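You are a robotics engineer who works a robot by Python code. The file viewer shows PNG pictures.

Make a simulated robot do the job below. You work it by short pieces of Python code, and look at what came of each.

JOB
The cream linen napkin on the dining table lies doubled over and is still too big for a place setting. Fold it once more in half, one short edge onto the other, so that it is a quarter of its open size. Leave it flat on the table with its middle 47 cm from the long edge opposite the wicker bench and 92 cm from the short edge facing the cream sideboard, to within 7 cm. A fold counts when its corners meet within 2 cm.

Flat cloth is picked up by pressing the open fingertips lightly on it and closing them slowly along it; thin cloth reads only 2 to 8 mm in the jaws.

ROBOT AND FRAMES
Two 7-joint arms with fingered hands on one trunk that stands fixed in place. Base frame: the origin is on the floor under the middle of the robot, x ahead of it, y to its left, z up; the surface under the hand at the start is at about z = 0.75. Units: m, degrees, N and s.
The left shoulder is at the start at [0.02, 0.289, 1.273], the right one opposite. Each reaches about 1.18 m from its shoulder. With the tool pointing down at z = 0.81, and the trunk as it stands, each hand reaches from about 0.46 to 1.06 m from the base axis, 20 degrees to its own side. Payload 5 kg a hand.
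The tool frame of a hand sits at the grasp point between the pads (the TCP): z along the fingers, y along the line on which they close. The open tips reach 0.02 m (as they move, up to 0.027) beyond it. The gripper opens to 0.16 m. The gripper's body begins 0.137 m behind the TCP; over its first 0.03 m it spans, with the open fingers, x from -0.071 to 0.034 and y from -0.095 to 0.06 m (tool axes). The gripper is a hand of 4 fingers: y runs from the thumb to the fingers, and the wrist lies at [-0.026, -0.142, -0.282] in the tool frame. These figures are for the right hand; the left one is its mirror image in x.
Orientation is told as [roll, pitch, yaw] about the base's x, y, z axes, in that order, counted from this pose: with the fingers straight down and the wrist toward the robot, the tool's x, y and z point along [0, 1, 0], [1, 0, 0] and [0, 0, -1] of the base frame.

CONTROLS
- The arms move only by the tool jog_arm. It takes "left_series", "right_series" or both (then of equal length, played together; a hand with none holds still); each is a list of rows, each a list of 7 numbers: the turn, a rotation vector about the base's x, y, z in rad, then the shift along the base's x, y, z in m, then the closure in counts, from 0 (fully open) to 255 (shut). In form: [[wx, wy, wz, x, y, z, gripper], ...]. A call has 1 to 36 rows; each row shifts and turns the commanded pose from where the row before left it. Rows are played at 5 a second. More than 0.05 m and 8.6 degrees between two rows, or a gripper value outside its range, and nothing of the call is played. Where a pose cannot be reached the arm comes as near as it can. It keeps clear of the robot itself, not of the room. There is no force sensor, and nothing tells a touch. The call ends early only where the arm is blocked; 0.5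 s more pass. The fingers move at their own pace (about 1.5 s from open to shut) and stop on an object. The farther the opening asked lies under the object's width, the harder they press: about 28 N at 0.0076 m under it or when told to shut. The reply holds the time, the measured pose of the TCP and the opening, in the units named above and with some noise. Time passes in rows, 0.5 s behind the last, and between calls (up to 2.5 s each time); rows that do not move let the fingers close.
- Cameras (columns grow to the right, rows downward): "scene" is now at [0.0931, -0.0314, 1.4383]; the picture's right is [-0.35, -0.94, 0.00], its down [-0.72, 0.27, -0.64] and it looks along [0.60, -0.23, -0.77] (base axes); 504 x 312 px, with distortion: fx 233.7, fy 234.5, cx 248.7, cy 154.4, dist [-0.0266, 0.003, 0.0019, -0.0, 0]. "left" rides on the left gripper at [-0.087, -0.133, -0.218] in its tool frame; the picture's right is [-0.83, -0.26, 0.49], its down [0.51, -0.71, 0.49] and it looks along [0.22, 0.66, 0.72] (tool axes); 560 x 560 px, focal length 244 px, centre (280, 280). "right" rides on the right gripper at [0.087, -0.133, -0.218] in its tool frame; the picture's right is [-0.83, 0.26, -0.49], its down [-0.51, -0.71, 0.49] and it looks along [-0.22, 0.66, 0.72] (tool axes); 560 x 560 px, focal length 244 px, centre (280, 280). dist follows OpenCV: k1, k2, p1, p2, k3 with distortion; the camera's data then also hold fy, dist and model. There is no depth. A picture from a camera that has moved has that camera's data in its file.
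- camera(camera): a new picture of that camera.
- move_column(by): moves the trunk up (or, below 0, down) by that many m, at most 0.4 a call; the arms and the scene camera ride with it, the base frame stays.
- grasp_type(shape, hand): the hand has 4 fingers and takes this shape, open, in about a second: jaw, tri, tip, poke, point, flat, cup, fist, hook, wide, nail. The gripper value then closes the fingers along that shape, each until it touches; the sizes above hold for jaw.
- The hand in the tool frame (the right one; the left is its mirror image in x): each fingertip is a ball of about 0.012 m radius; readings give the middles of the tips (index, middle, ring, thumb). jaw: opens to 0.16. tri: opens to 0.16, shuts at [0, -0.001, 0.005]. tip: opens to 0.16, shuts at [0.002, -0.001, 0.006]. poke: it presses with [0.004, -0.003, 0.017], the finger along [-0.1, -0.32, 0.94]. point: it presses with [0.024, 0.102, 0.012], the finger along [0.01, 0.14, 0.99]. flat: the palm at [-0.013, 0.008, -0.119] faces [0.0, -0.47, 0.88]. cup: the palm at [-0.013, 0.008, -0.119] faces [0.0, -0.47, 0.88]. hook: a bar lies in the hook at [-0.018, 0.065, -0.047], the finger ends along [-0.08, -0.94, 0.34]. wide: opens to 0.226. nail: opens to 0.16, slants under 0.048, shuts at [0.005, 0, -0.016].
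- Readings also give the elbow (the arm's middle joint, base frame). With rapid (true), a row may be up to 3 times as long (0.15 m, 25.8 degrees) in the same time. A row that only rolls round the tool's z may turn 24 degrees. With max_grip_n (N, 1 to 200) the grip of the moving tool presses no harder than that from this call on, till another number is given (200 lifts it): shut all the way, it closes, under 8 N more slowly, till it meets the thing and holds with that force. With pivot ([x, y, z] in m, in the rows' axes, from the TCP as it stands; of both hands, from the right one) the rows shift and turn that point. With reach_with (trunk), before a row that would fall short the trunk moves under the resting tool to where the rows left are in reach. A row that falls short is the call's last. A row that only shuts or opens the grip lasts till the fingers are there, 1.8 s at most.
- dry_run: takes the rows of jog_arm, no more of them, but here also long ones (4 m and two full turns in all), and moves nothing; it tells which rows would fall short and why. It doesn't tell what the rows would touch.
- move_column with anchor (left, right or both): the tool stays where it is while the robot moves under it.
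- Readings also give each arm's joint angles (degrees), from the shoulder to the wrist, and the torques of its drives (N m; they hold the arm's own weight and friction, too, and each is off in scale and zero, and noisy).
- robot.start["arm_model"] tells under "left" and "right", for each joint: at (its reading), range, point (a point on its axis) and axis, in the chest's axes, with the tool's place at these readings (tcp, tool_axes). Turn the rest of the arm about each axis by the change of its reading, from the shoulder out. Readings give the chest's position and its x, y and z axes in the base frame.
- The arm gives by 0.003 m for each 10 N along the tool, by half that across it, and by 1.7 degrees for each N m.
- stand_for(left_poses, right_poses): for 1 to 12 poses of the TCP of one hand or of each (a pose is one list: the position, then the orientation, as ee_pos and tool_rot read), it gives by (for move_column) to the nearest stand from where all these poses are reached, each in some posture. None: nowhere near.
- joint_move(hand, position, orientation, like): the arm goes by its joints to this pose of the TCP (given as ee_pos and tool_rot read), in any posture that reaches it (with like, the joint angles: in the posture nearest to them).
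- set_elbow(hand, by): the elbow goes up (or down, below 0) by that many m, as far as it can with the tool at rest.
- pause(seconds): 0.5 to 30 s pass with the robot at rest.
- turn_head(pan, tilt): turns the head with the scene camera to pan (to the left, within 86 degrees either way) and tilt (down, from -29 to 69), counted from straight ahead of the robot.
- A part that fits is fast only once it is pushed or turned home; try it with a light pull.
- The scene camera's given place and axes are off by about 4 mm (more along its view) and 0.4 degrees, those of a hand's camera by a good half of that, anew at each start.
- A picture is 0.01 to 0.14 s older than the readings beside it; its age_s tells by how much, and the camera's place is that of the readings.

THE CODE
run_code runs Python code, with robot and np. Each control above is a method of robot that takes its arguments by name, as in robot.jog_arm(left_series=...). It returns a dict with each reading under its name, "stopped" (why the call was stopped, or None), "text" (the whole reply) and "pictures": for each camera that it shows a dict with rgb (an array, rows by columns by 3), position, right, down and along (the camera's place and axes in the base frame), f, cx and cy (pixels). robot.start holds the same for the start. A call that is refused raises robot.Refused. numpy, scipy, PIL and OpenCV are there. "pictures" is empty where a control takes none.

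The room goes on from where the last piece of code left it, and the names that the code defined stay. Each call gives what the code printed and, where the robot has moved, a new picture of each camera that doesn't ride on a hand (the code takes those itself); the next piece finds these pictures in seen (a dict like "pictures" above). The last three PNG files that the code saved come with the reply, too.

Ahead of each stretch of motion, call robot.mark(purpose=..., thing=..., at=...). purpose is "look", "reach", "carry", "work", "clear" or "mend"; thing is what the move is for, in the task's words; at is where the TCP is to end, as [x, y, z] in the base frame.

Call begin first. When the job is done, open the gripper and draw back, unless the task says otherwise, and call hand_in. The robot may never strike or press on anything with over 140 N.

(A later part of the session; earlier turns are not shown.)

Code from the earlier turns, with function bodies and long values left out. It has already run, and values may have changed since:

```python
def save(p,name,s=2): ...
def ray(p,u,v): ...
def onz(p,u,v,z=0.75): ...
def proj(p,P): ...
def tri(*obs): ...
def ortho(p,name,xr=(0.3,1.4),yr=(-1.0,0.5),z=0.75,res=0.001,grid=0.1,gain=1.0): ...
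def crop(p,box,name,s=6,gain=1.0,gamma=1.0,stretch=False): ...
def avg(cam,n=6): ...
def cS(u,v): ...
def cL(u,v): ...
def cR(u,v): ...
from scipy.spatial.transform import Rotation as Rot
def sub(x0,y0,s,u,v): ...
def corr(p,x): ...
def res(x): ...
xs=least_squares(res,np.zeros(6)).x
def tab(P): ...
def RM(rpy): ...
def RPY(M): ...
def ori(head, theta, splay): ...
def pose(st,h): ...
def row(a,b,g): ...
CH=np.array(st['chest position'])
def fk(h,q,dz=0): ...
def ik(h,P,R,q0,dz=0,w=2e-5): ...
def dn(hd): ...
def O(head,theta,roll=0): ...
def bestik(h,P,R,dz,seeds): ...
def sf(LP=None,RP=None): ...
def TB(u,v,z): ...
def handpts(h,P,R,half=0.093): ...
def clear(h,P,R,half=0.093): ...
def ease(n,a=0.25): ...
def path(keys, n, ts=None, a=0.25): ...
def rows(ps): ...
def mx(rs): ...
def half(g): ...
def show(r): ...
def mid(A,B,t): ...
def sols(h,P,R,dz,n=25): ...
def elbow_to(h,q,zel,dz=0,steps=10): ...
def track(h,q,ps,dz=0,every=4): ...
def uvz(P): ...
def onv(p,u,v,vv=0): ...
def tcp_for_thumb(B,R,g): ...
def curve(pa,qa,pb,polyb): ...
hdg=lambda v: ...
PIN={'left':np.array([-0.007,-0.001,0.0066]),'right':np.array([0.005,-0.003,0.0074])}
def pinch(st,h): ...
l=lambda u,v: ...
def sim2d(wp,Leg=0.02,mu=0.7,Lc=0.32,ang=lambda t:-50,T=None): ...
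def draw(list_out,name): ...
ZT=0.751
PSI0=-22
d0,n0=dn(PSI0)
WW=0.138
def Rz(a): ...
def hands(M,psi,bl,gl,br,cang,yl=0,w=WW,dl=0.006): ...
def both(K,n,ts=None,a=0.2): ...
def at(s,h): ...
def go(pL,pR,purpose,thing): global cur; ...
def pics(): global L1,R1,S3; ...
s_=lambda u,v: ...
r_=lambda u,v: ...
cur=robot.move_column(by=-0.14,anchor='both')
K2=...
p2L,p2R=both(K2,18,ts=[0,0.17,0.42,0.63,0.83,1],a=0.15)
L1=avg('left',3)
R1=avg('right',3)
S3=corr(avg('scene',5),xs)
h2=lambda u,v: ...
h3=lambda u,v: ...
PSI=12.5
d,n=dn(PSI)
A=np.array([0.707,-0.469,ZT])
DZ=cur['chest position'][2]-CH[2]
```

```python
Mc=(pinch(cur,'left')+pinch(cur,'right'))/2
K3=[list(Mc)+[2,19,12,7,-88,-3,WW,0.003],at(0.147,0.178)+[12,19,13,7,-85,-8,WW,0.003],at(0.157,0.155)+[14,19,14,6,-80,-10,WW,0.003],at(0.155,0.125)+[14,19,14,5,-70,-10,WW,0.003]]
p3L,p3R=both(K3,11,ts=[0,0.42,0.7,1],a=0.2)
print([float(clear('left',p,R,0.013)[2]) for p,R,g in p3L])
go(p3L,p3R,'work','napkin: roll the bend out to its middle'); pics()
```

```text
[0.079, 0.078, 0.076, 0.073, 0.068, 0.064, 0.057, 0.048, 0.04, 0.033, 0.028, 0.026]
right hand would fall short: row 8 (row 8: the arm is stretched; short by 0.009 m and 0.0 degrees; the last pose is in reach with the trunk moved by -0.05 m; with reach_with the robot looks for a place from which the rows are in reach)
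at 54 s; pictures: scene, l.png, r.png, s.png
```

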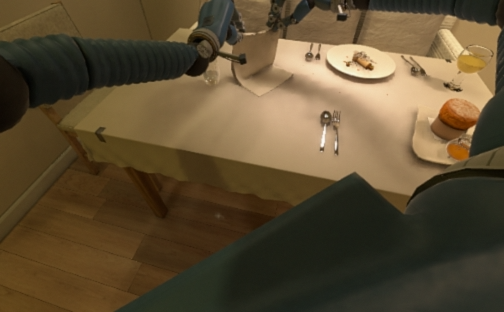

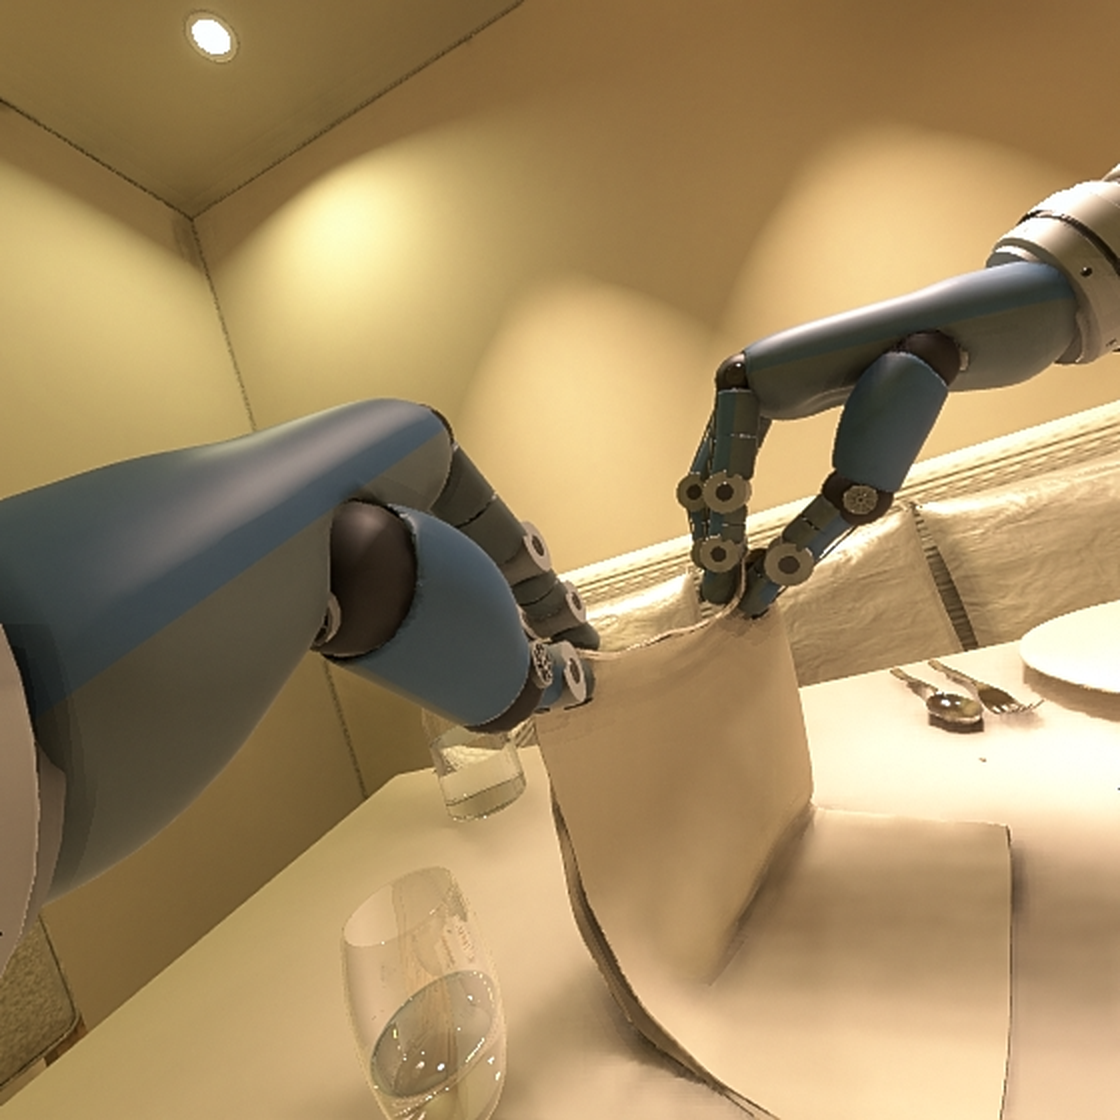

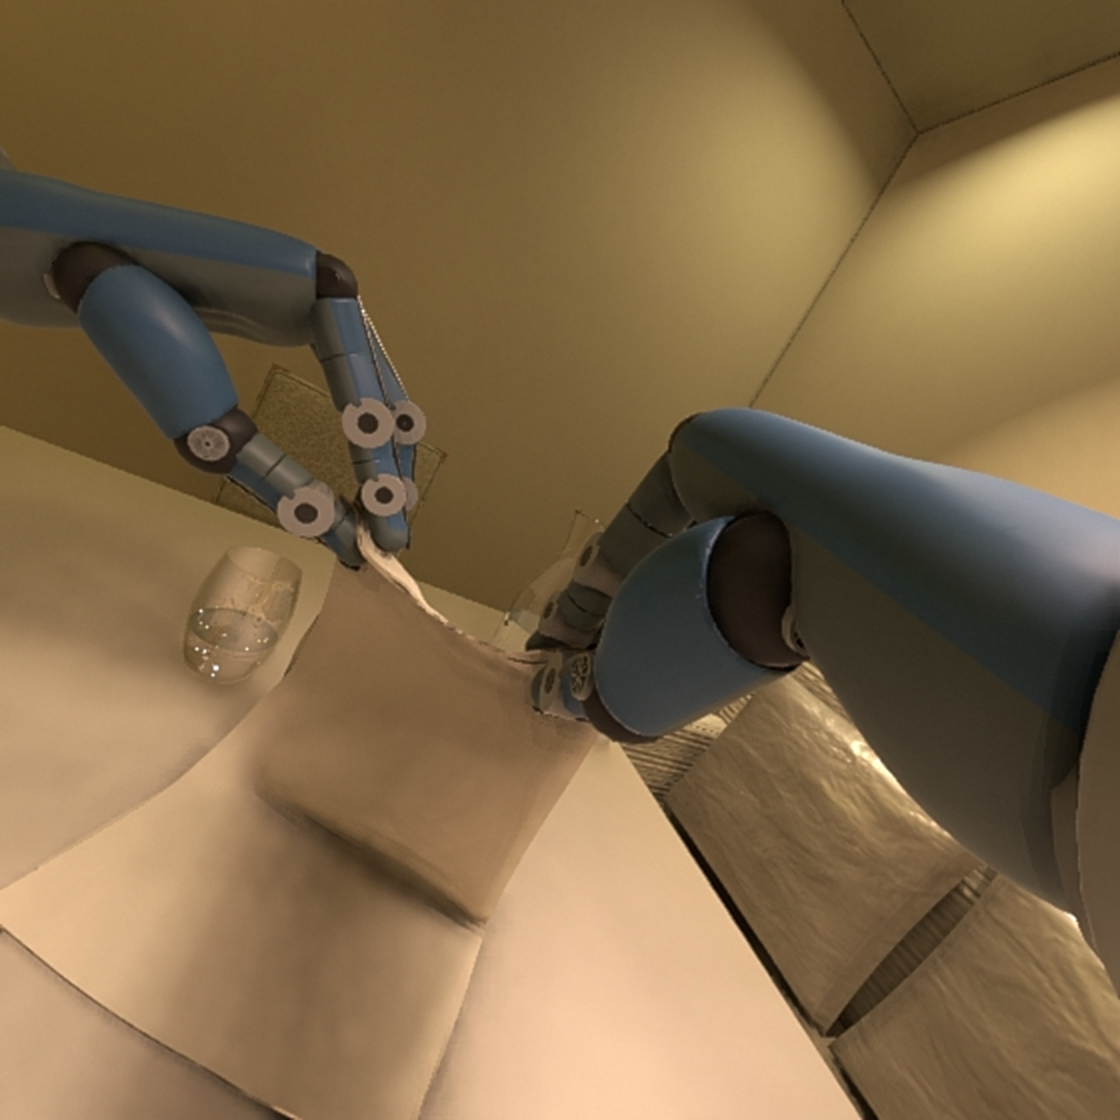

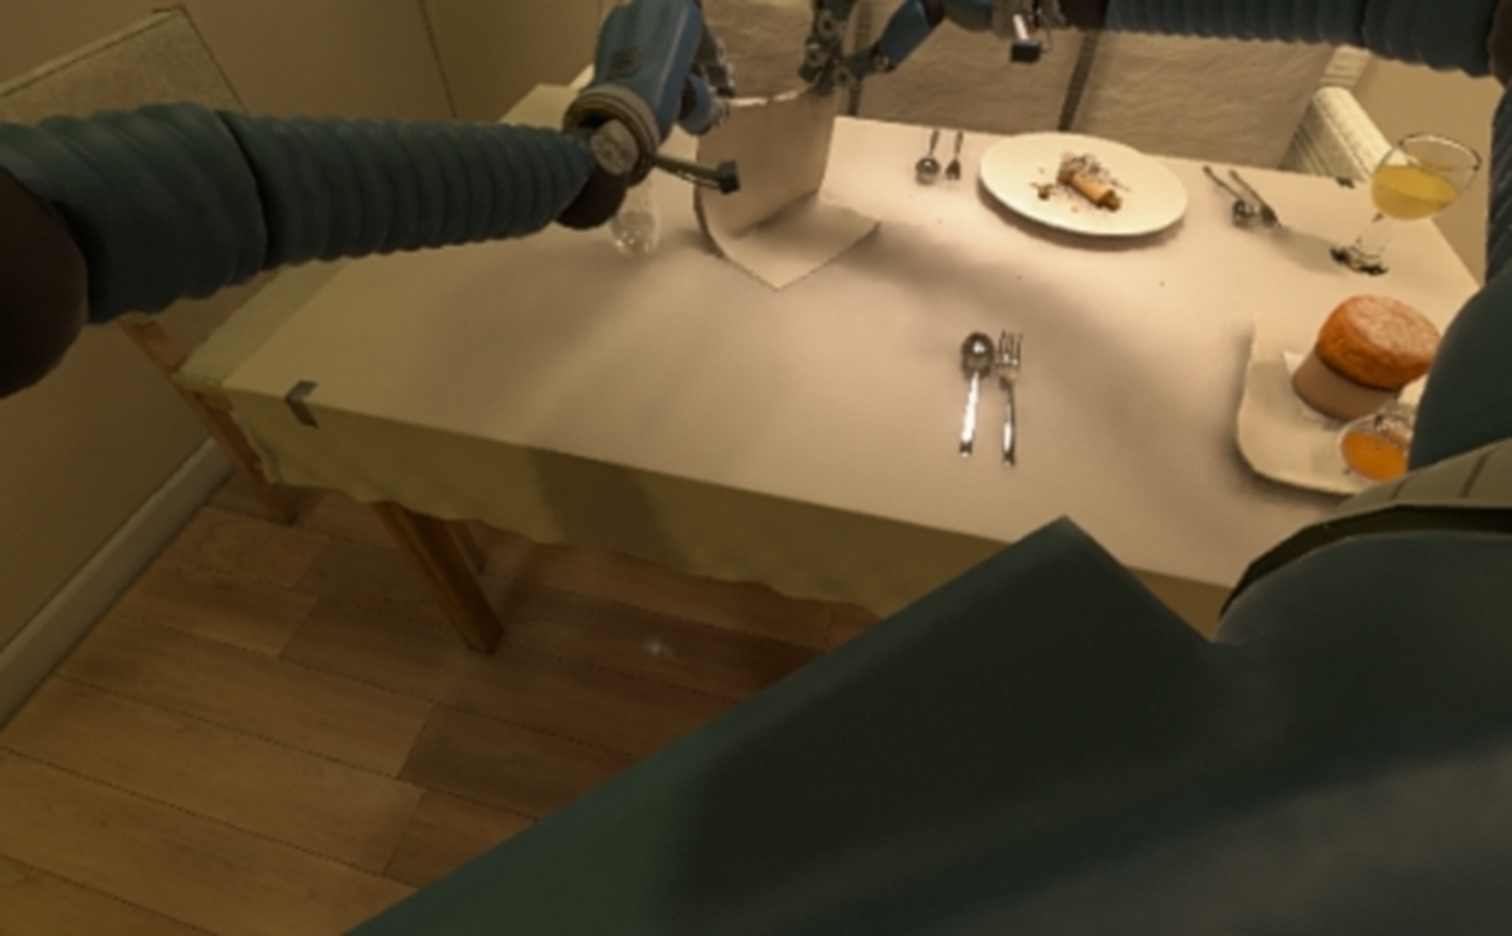

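```python
def hands(M,psi,bl,gl,br,cang,yl=0,w=WW,dl=0.006,yr=0):
    d,n=dn(psi); c=np.cos(np.radians(cang))*d+np.array([0,0,np.sin(np.radians(cang))])
    RL=Rz(psi-PSI0+yl)@Rot.from_rotvec(n0*np.radians(bl)).as_matrix()@O(-66.5,78-gl)
    RR=Rz(psi-PSI0+yr)@Rot.from_rotvec(n0*np.radians(br)).as_matrix()@O(5,45)
    return (M+w/2*n-dl/2*c-RL@PIN['left'],RL,255),(M-w/2*n+dl/2*c-RR@PIN['right'],RR,255)
K3=[list(Mc)+[2,19,12,7,-88,-3,WW,0.003,0],at(0.147,0.178)+[12,19,13,6,-85,-8,WW,0.003,-9],at(0.157,0.155)+[14,19,14,4,-80,-10,WW,0.003,-11],at(0.155,0.125)+[14,19,14,3,-70,-10,WW,0.003,-11]]
p3L,p3R=both(K3,11,ts=[0,0.42,0.7,1],a=0.2)
if go(p3L,p3R,'work','napkin: roll the bend out to its middle'): pics()
```

```text
every row is in reach
t 57.8 stopped None
left [ 0.864  -0.4515  0.8809] [-19.9, -48.7, -24.0] open 0.0 elbow [0.4242, 0.0978, 1.0997] q [88.1, -21.2, 57.1, 43.6, -19.9, 29.2, -29.3]
   tips uvz [[0.4684, 0.4332, 0.8855], [0.4385, 0.4244, 0.8759], [0.4084, 0.4181, 0.8726], [0.4612, 0.4164, 0.8698]]
right [ 0.8977 -0.6008  0.8813] [1.8, -42.2, 28.6] open 0.0 elbow [0.2653, -0.6645, 1.1317] q [93.5, 60.8, 61.7, 53.7, 23.5, -39.8, -106.4]
   tips uvz [[0.5237, 0.5421, 0.881], [0.5351, 0.5696, 0.8801], [0.5465, 0.5968, 0.8823], [0.5445, 0.5489, 0.8686]]
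err [0.0005 0.0019 0.0002] [ 0.0012  0.0011 -0.0007] pinch dist 0.139 chest [0.0106, -0.0068, 1.1315]
at 58 s; pictures: scene, l.png, r.png, s.png
```

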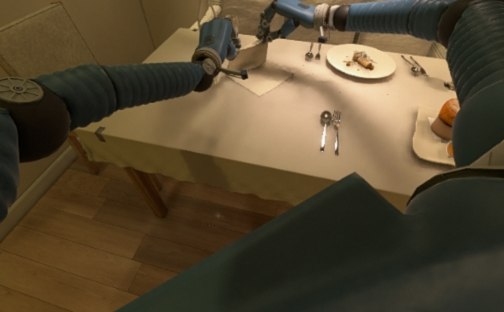

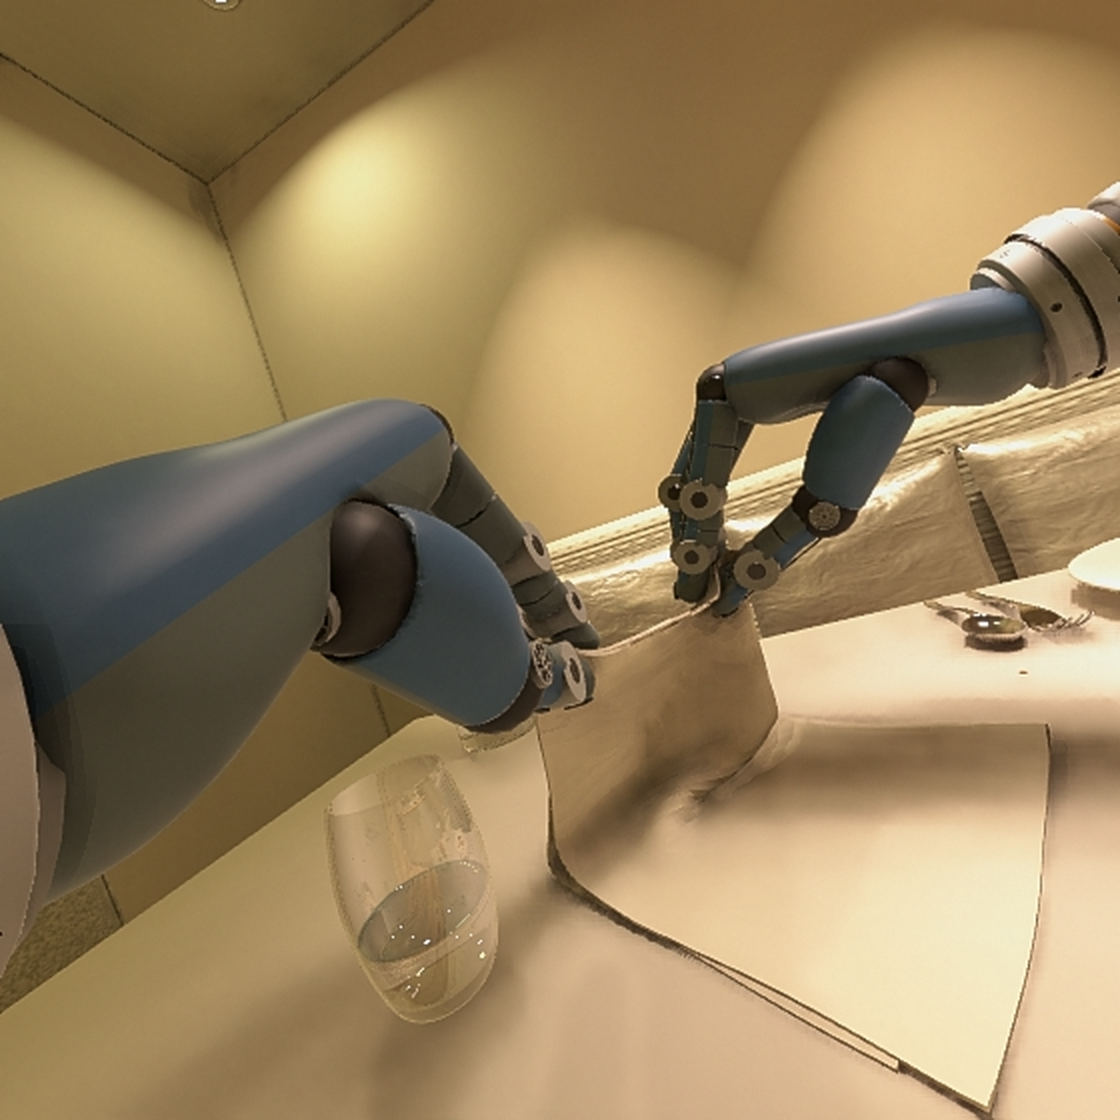

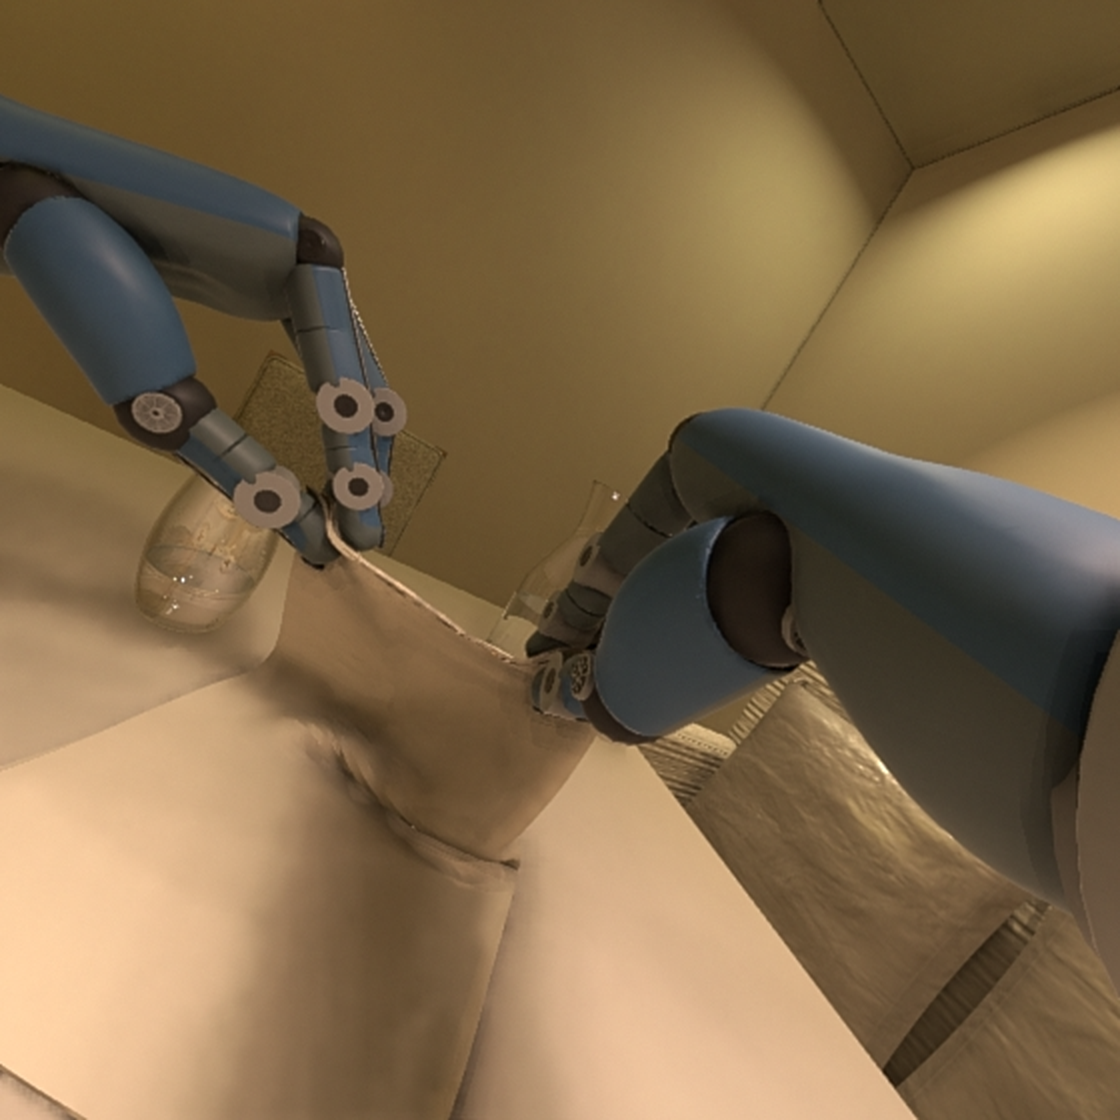

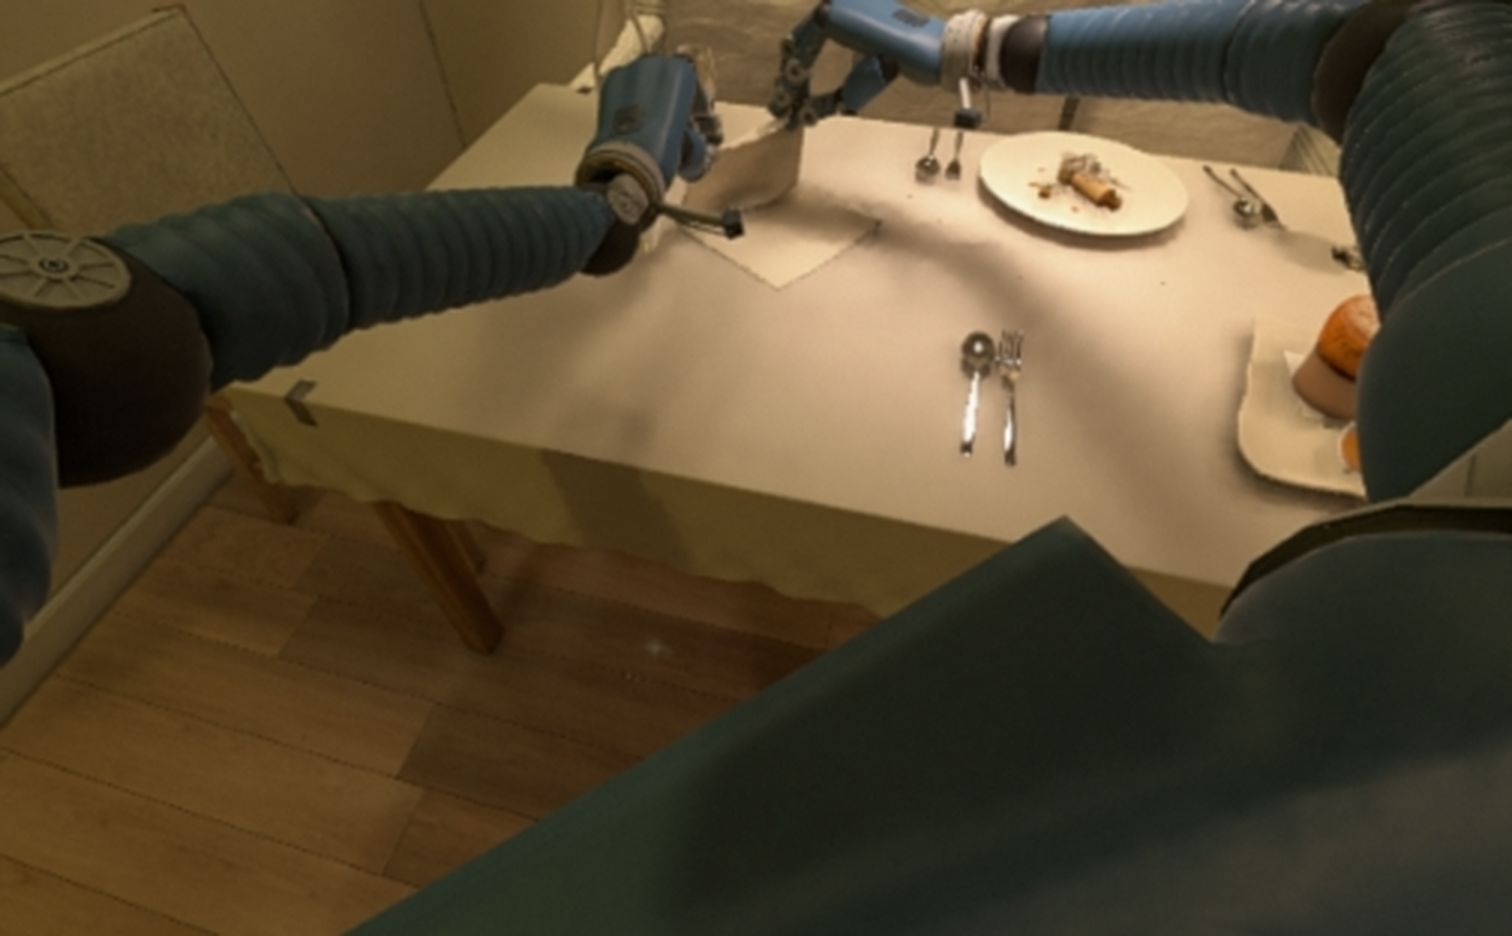

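```python
L1=avg('left',3);R1=avg('right',3);S3=corr(avg('scene',5),xs)
crop(L1,(330,440,540,560),'l.png',7,stretch=True)
for nm,q in dict(upper=(990,1105),lower=(899,1072),lowmid=(720,972),right=(1047,724)).items():
    print(nm,[np.round(onz(L1,*h2(*q),z),4).tolist() for z in (0.752,0.756,0.765)])
print('kink',tri((L1,*h2(778,720)),(R1,*h2(517,865))),'left bend',tri((L1,*h2(553,850)),(R1,*h2(268,662))))
print('corner S/L',tri((L1,*h2(990,1105)),(S3,*h3(778,289))))
_=ortho(L1,'r.png',xr=(0.65,0.95),yr=(-0.72,-0.38),z=0.754,res=0.0003,grid=0.05)
crop(S3,(225,50,305,105),'s.png',15,stretch=True)
```

```text
upper [[0.7114, -0.4738, 0.752], [0.7094, -0.4711, 0.756], [0.7049, -0.4652, 0.765]]
lower [[0.7313, -0.4647, 0.752], [0.7288, -0.4623, 0.756], [0.7233, -0.4568, 0.765]]
lowmid [[0.7953, -0.4511, 0.752], [0.7914, -0.4489, 0.756], [0.7828, -0.4441, 0.765]]
right [[0.7702, -0.7017, 0.752], [0.7669, -0.6941, 0.756], [0.7595, -0.677, 0.765]]
kink (array([ 0.91369839, -0.63688993,  0.76289334]), [np.float64(0.004243996291030383), np.float64(0.004243996291030563)]) left bend (array([ 0.90101484, -0.42961114,  0.76930799]), [np.float64(0.0038671499104567866), np.float64(0.003867149910456821)])
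corner S/L (array([ 0.71259606, -0.47338142,  0.74936935]), [np.float64(0.001797983010749067), np.float64(0.0017979830107490557)])
at 62 s; pictures: l.png, r.png, s.png
```

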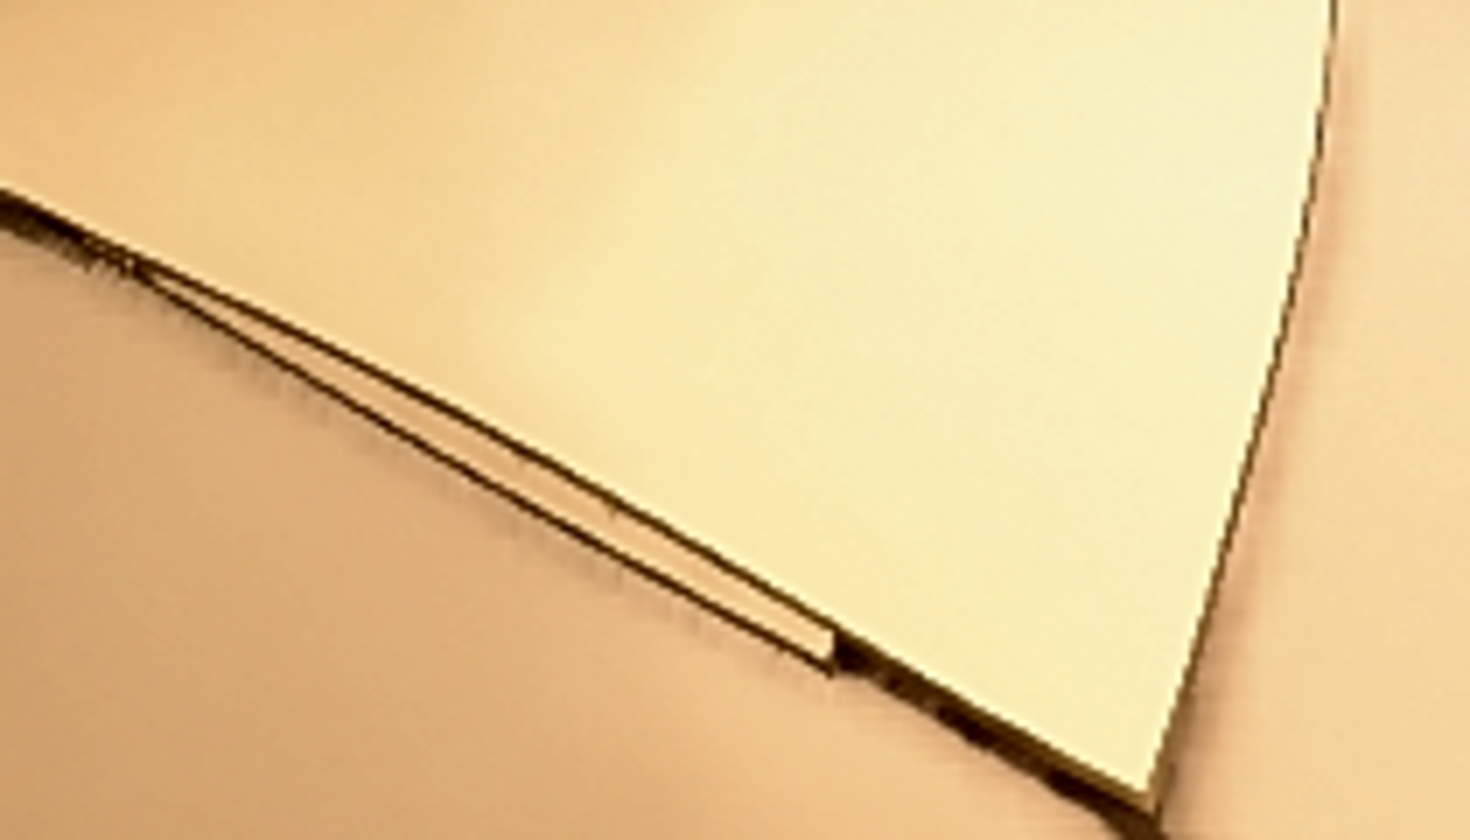

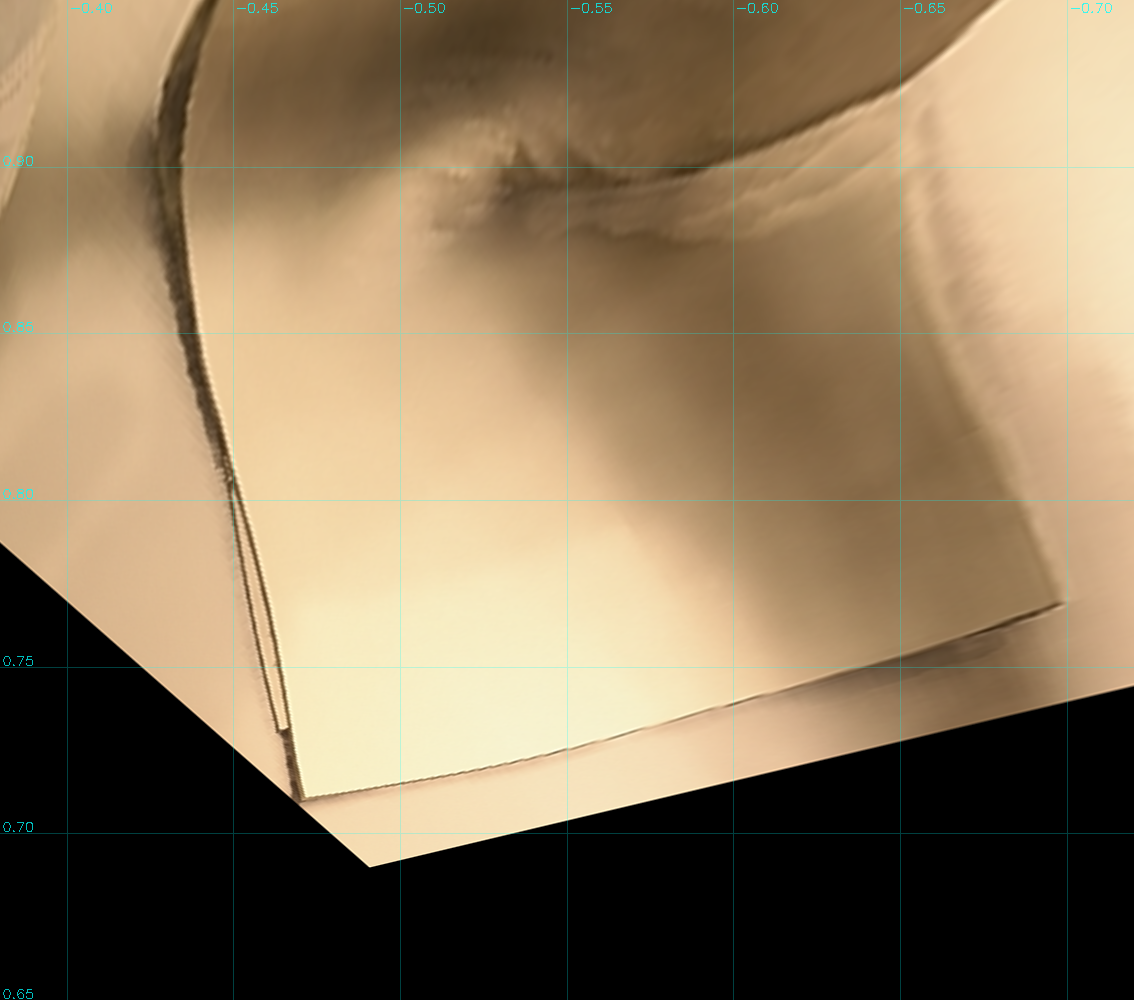

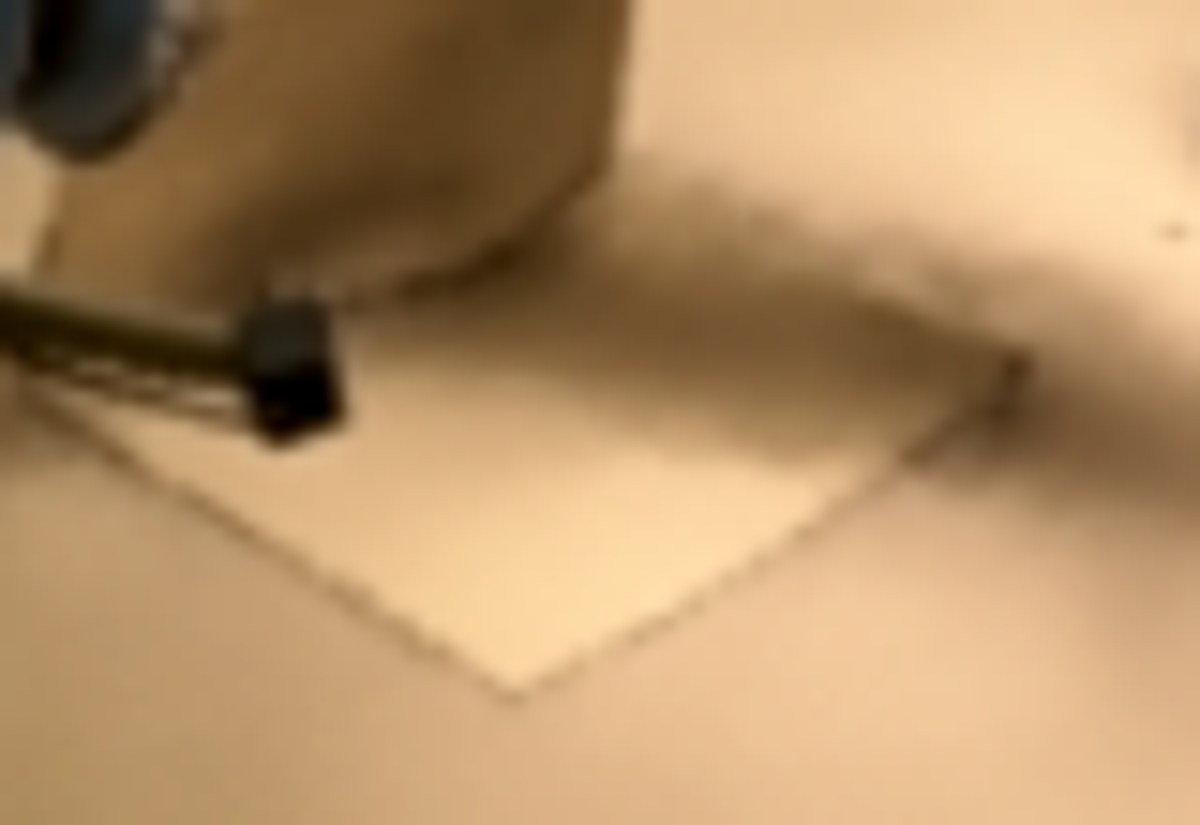

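```python
K4=[K3[-1],at(0.162,0.19)+[13,20,13,6,-85,-9,WW,0.003,-10],at(0.163,0.248)+[12,21,12,8,-88,-8,WW,0.003,-9]]
p4L,p4R=both(K4,10,a=0.25)
if go(p4L,p4R,'mend','napkin: draw its two layers even'):
    L1=avg('left',2);R1=avg('right',2);S4=corr(avg('scene',5),xs)
    save(L1,'l.png');save(R1,'r.png');crop(S4,(225,50,305,105),'s.png',15,stretch=True)
```

```text
every row is in reach
t 67.3 stopped None
left [ 0.8726 -0.4531  1.0044] [-22.1, -48.1, -21.7] open 0.0 elbow [0.4229, 0.1113, 1.189] q [100.9, -20.2, 56.7, 48.7, -4.4, 26.4, -33.4]
   tips uvz [[0.4631, 0.4405, 1.0094], [0.4336, 0.4313, 0.9989], [0.4037, 0.4247, 0.9948], [0.4565, 0.4236, 0.9934]]
right [ 0.9014 -0.6016  1.0047] [4.2, -37.9, 27.6] open 0.0 elbow [0.2675, -0.6575, 1.2087] q [112.0, 58.4, 49.4, 53.0, 11.0, -41.5, -85.2]
   tips uvz [[0.5218, 0.5451, 1.0039], [0.5329, 0.5727, 1.0023], [0.544, 0.6, 1.0038], [0.5432, 0.5514, 0.9925]]
err [-0.0014 -0.0022  0.0009] [-0.0007 -0.0008 -0.0002] pinch dist 0.1369 chest [0.0107, -0.0068, 1.1315]
at 68 s; pictures: scene, l.png, r.png, s.png
```

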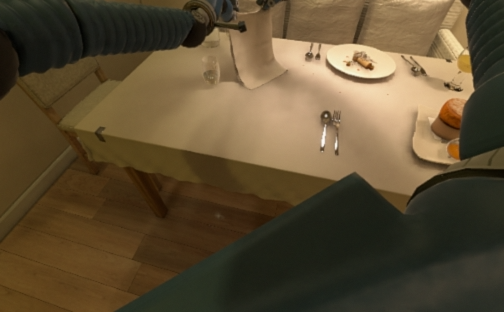

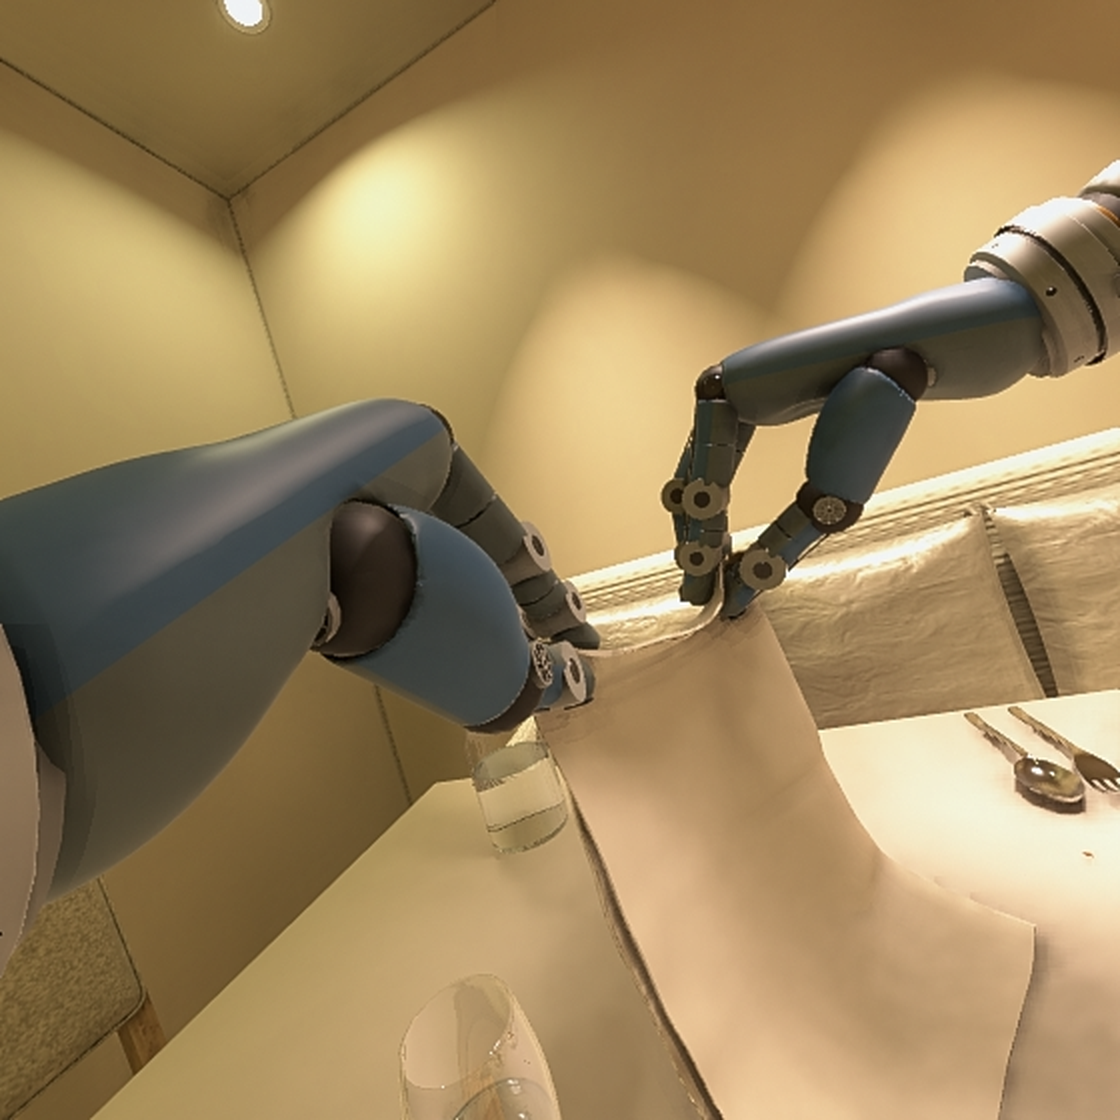

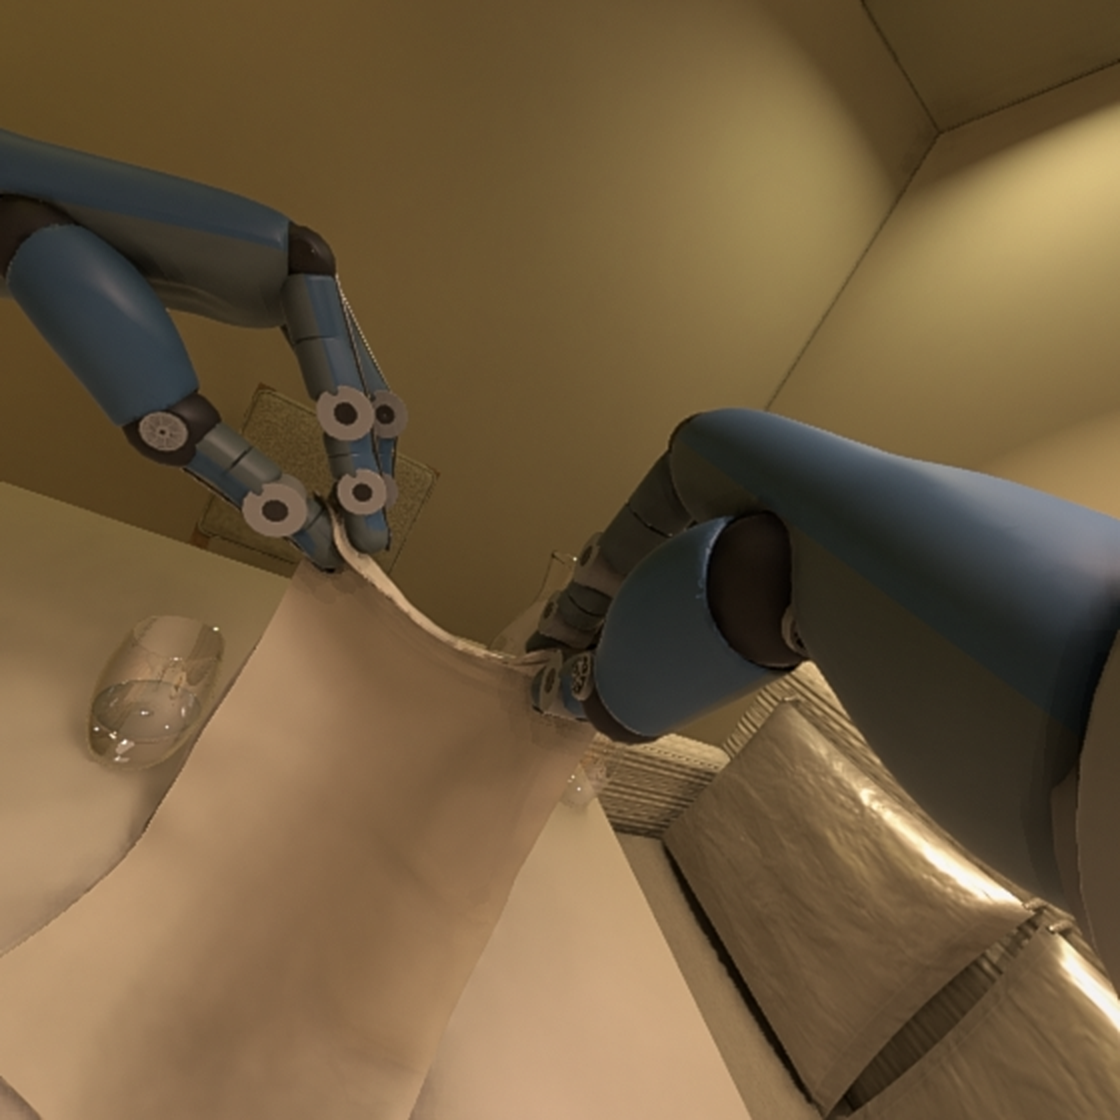

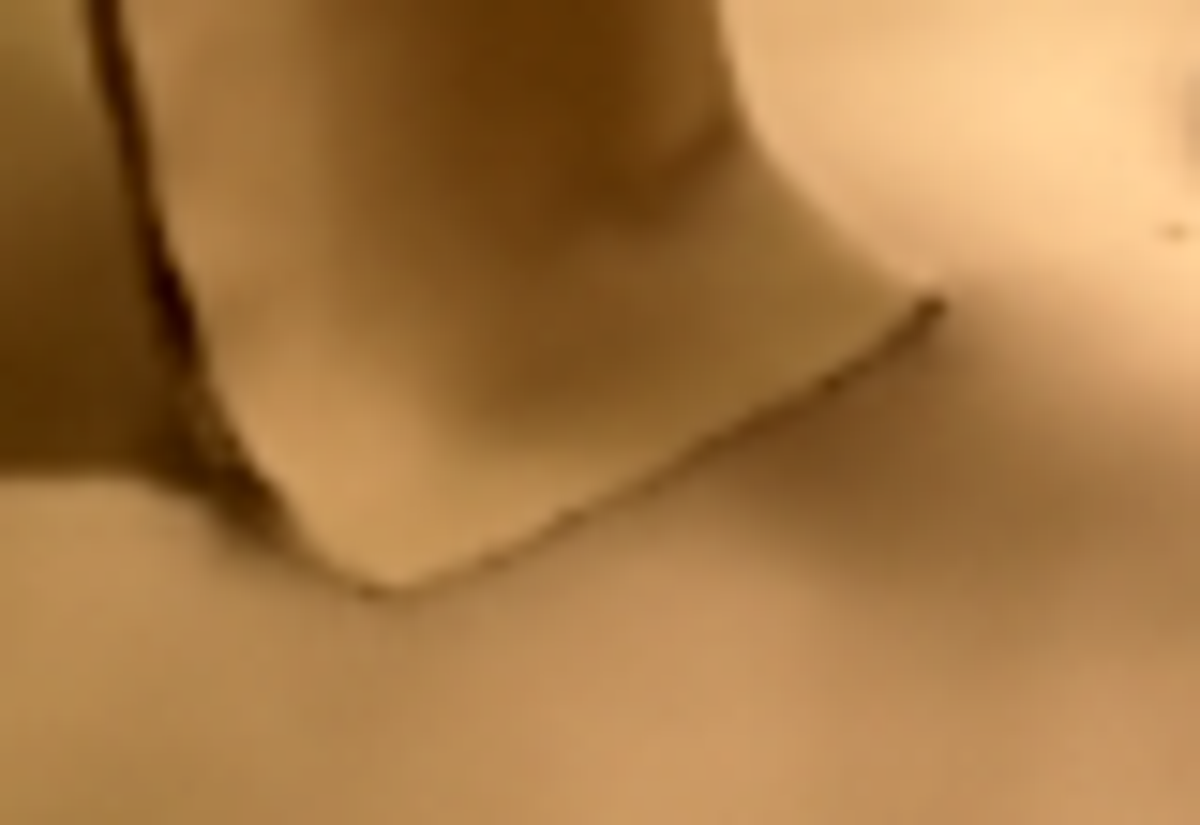

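```python
s_=lambda u,v: sub(225,50,15,u,v)
print('before',onz(S3,*s_(512,698),0.755),onz(S3,*s_(1028,355),0.765))
print('now',onz(S4,*s_(398,593),0.755),onz(S4,*s_(945,297),0.765),tri((S4,*s_(945,297)),(L1,*h2(1035,925))))
print([np.round(onz(R1,*h2(*q),0.755),4) for q in [(0,1078),(45,1118),(0,957)]],[np.round(onz(L1,*h2(*q),0.756),4) for q in [(1000,1118),(1020,1020)]])
print(pinch(cur,'left'),pinch(cur,'right'))
crop(S4,(235,75,270,100),'s.png',30,stretch=True); crop(R1,(0,400,110,560),'r.png',6,stretch=True); crop(L1,(270,390,400,560),'l.png',6,stretch=True)
```

```text
before [ 0.70574556 -0.46548648  0.755     ] [ 0.75364119 -0.66796826  0.765     ]
now [ 0.75985029 -0.46444803  0.755     ] [ 0.79016522 -0.66659347  0.765     ] (array([ 0.80305199, -0.67936452,  0.75643583]), [np.float64(0.0018398090200918366), np.float64(0.0018398090200918676)])
[array([ 0.7666, -0.5107,  0.755 ]), array([ 0.7719, -0.5368,  0.755 ]), array([ 0.7828, -0.459 ,  0.755 ])] [array([ 0.7748, -0.559 ,  0.756 ]), array([ 0.7867, -0.6131,  0.756 ])]
[ 0.87107101 -0.46214439  1.00133062] [ 0.90055904 -0.59580119  0.99732256]
at 68 s; pictures: s.png, r.png, l.png
```

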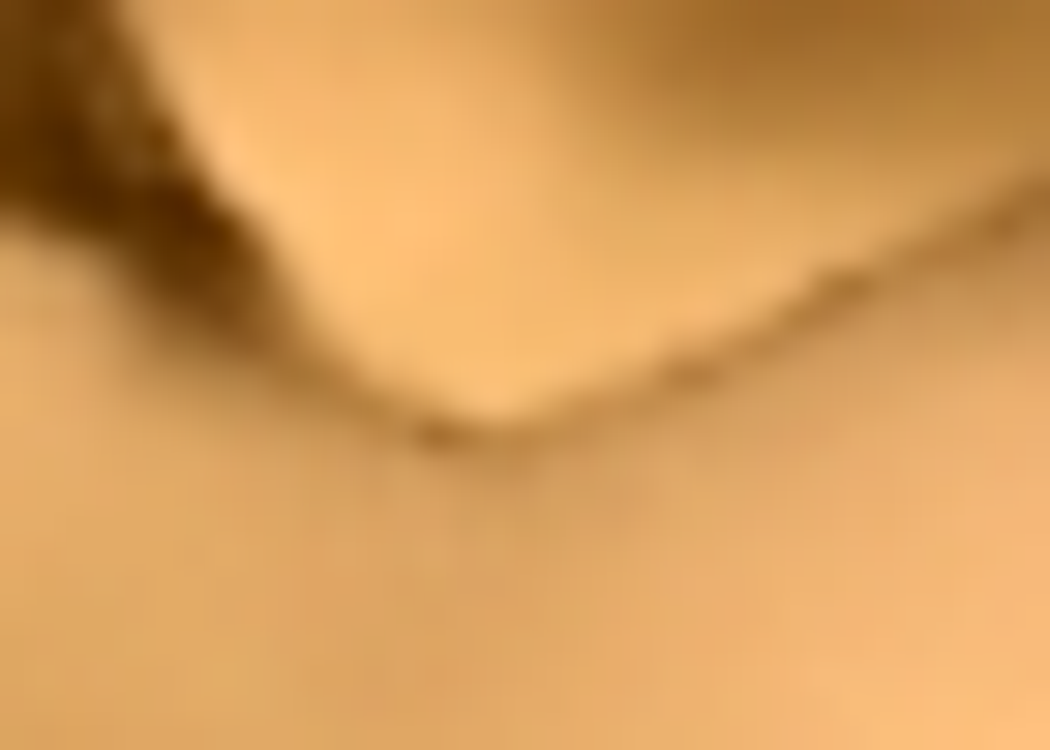

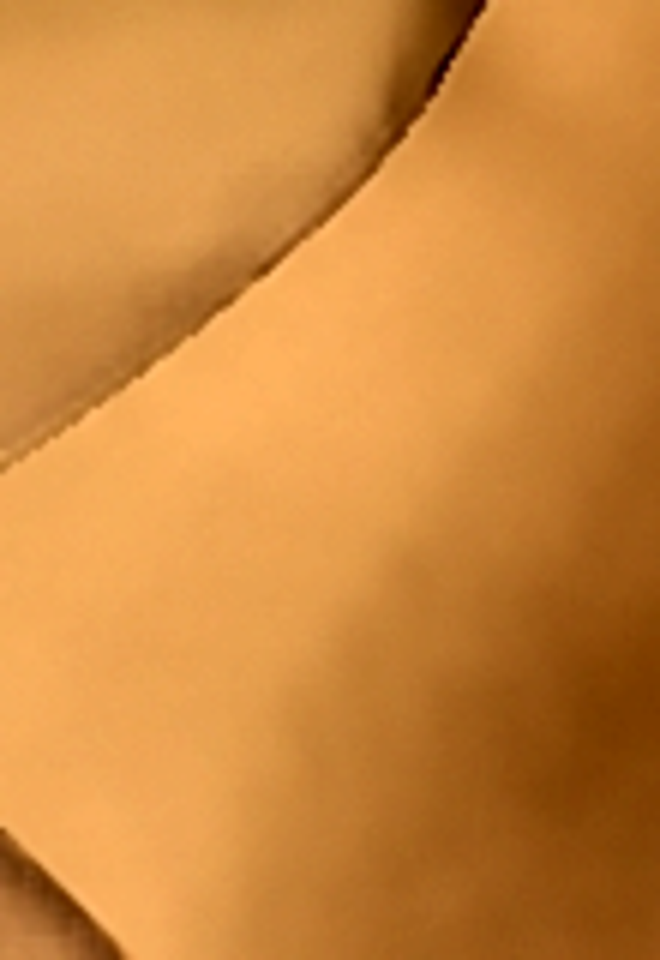

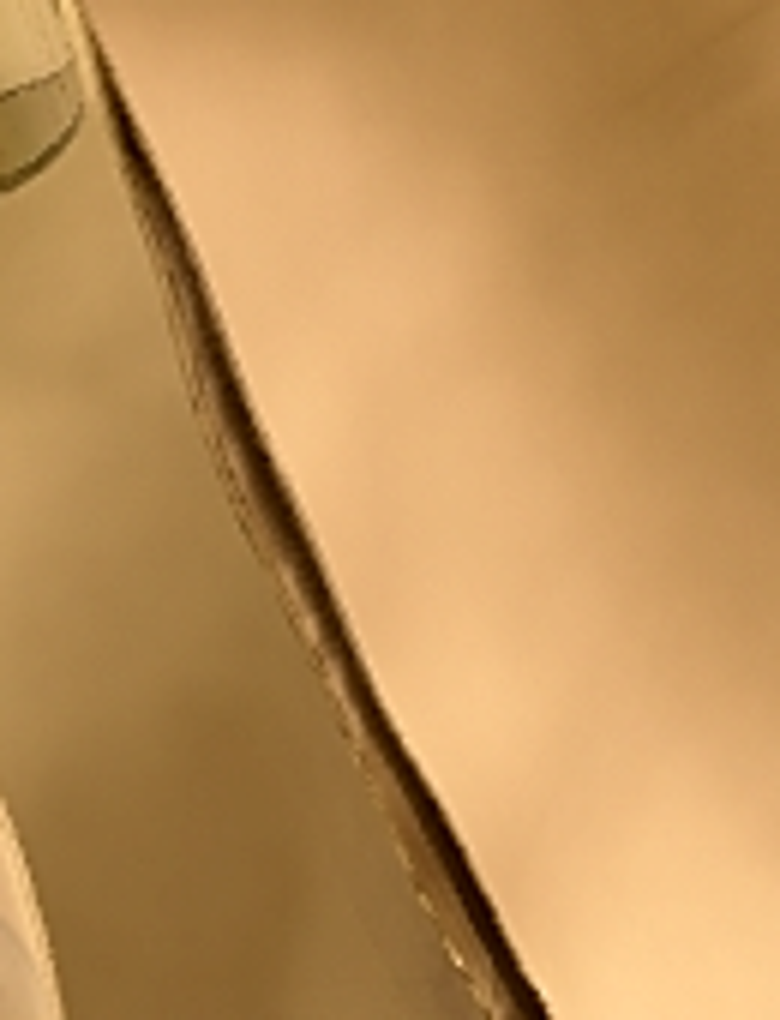

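```python
res_=[]
base=[(0,-0.005,0.335),(0.4,-0.005,0.335),(1.0,0.02,0.305),(1.9,0.11,0.248),(2.2,0.11,0.248)]
P_={'A':[(3.2,0.115,0.16),(3.7,0.113,0.115),(4.4,0.07,0.075),(5.2,0.02,0.03),(5.5,0.02,0.03)],
    'B':[(3.2,0.115,0.16),(3.8,0.113,0.095),(4.4,0.07,0.06),(5.2,0.02,0.03),(5.5,0.02,0.03)],
    'C':[(3.2,0.105,0.16),(3.7,0.10,0.105),(4.4,0.06,0.06),(5.2,0.02,0.03),(5.5,0.02,0.03)]}
for Leg in (0.02,0.028):
  for k_,w in P_.items():
    o=sim2d(base+w,Leg,mu=0.4,ang=lambda t:np.interp(t,[0,2.8,5],[-55,-45,-35])); res_.append(o); print(Leg,k_,'end at 2.1s',np.round(o[7][-1],3),'end',np.round(o[-1][-1],3),'max',np.round(o[-1].max(0),3),'maxall',round(max(x[:,0].max() for x in o),3))
draw(res_,'s.png')
```

```text
0.02 A end at 2.1s [-0.007  0.   ] end [-0.007  0.   ] max [0.154 0.03 ] maxall 0.183
0.02 B end at 2.1s [-0.007  0.   ] end [-0.007  0.   ] max [0.154 0.03 ] maxall 0.19
0.02 C end at 2.1s [-0.007  0.   ] end [-0.007  0.   ] max [0.154 0.03 ] maxall 0.18
0.028 A end at 2.1s [-0.004  0.   ] end [-0.004  0.   ] max [0.153 0.03 ] maxall 0.187
0.028 B end at 2.1s [-0.004  0.   ] end [-0.004  0.   ] max [0.153 0.03 ] maxall 0.194
0.028 C end at 2.1s [-0.004  0.   ] end [-0.004  0.   ] max [0.153 0.03 ] maxall 0.185
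at 68 s; pictures: s.png
```

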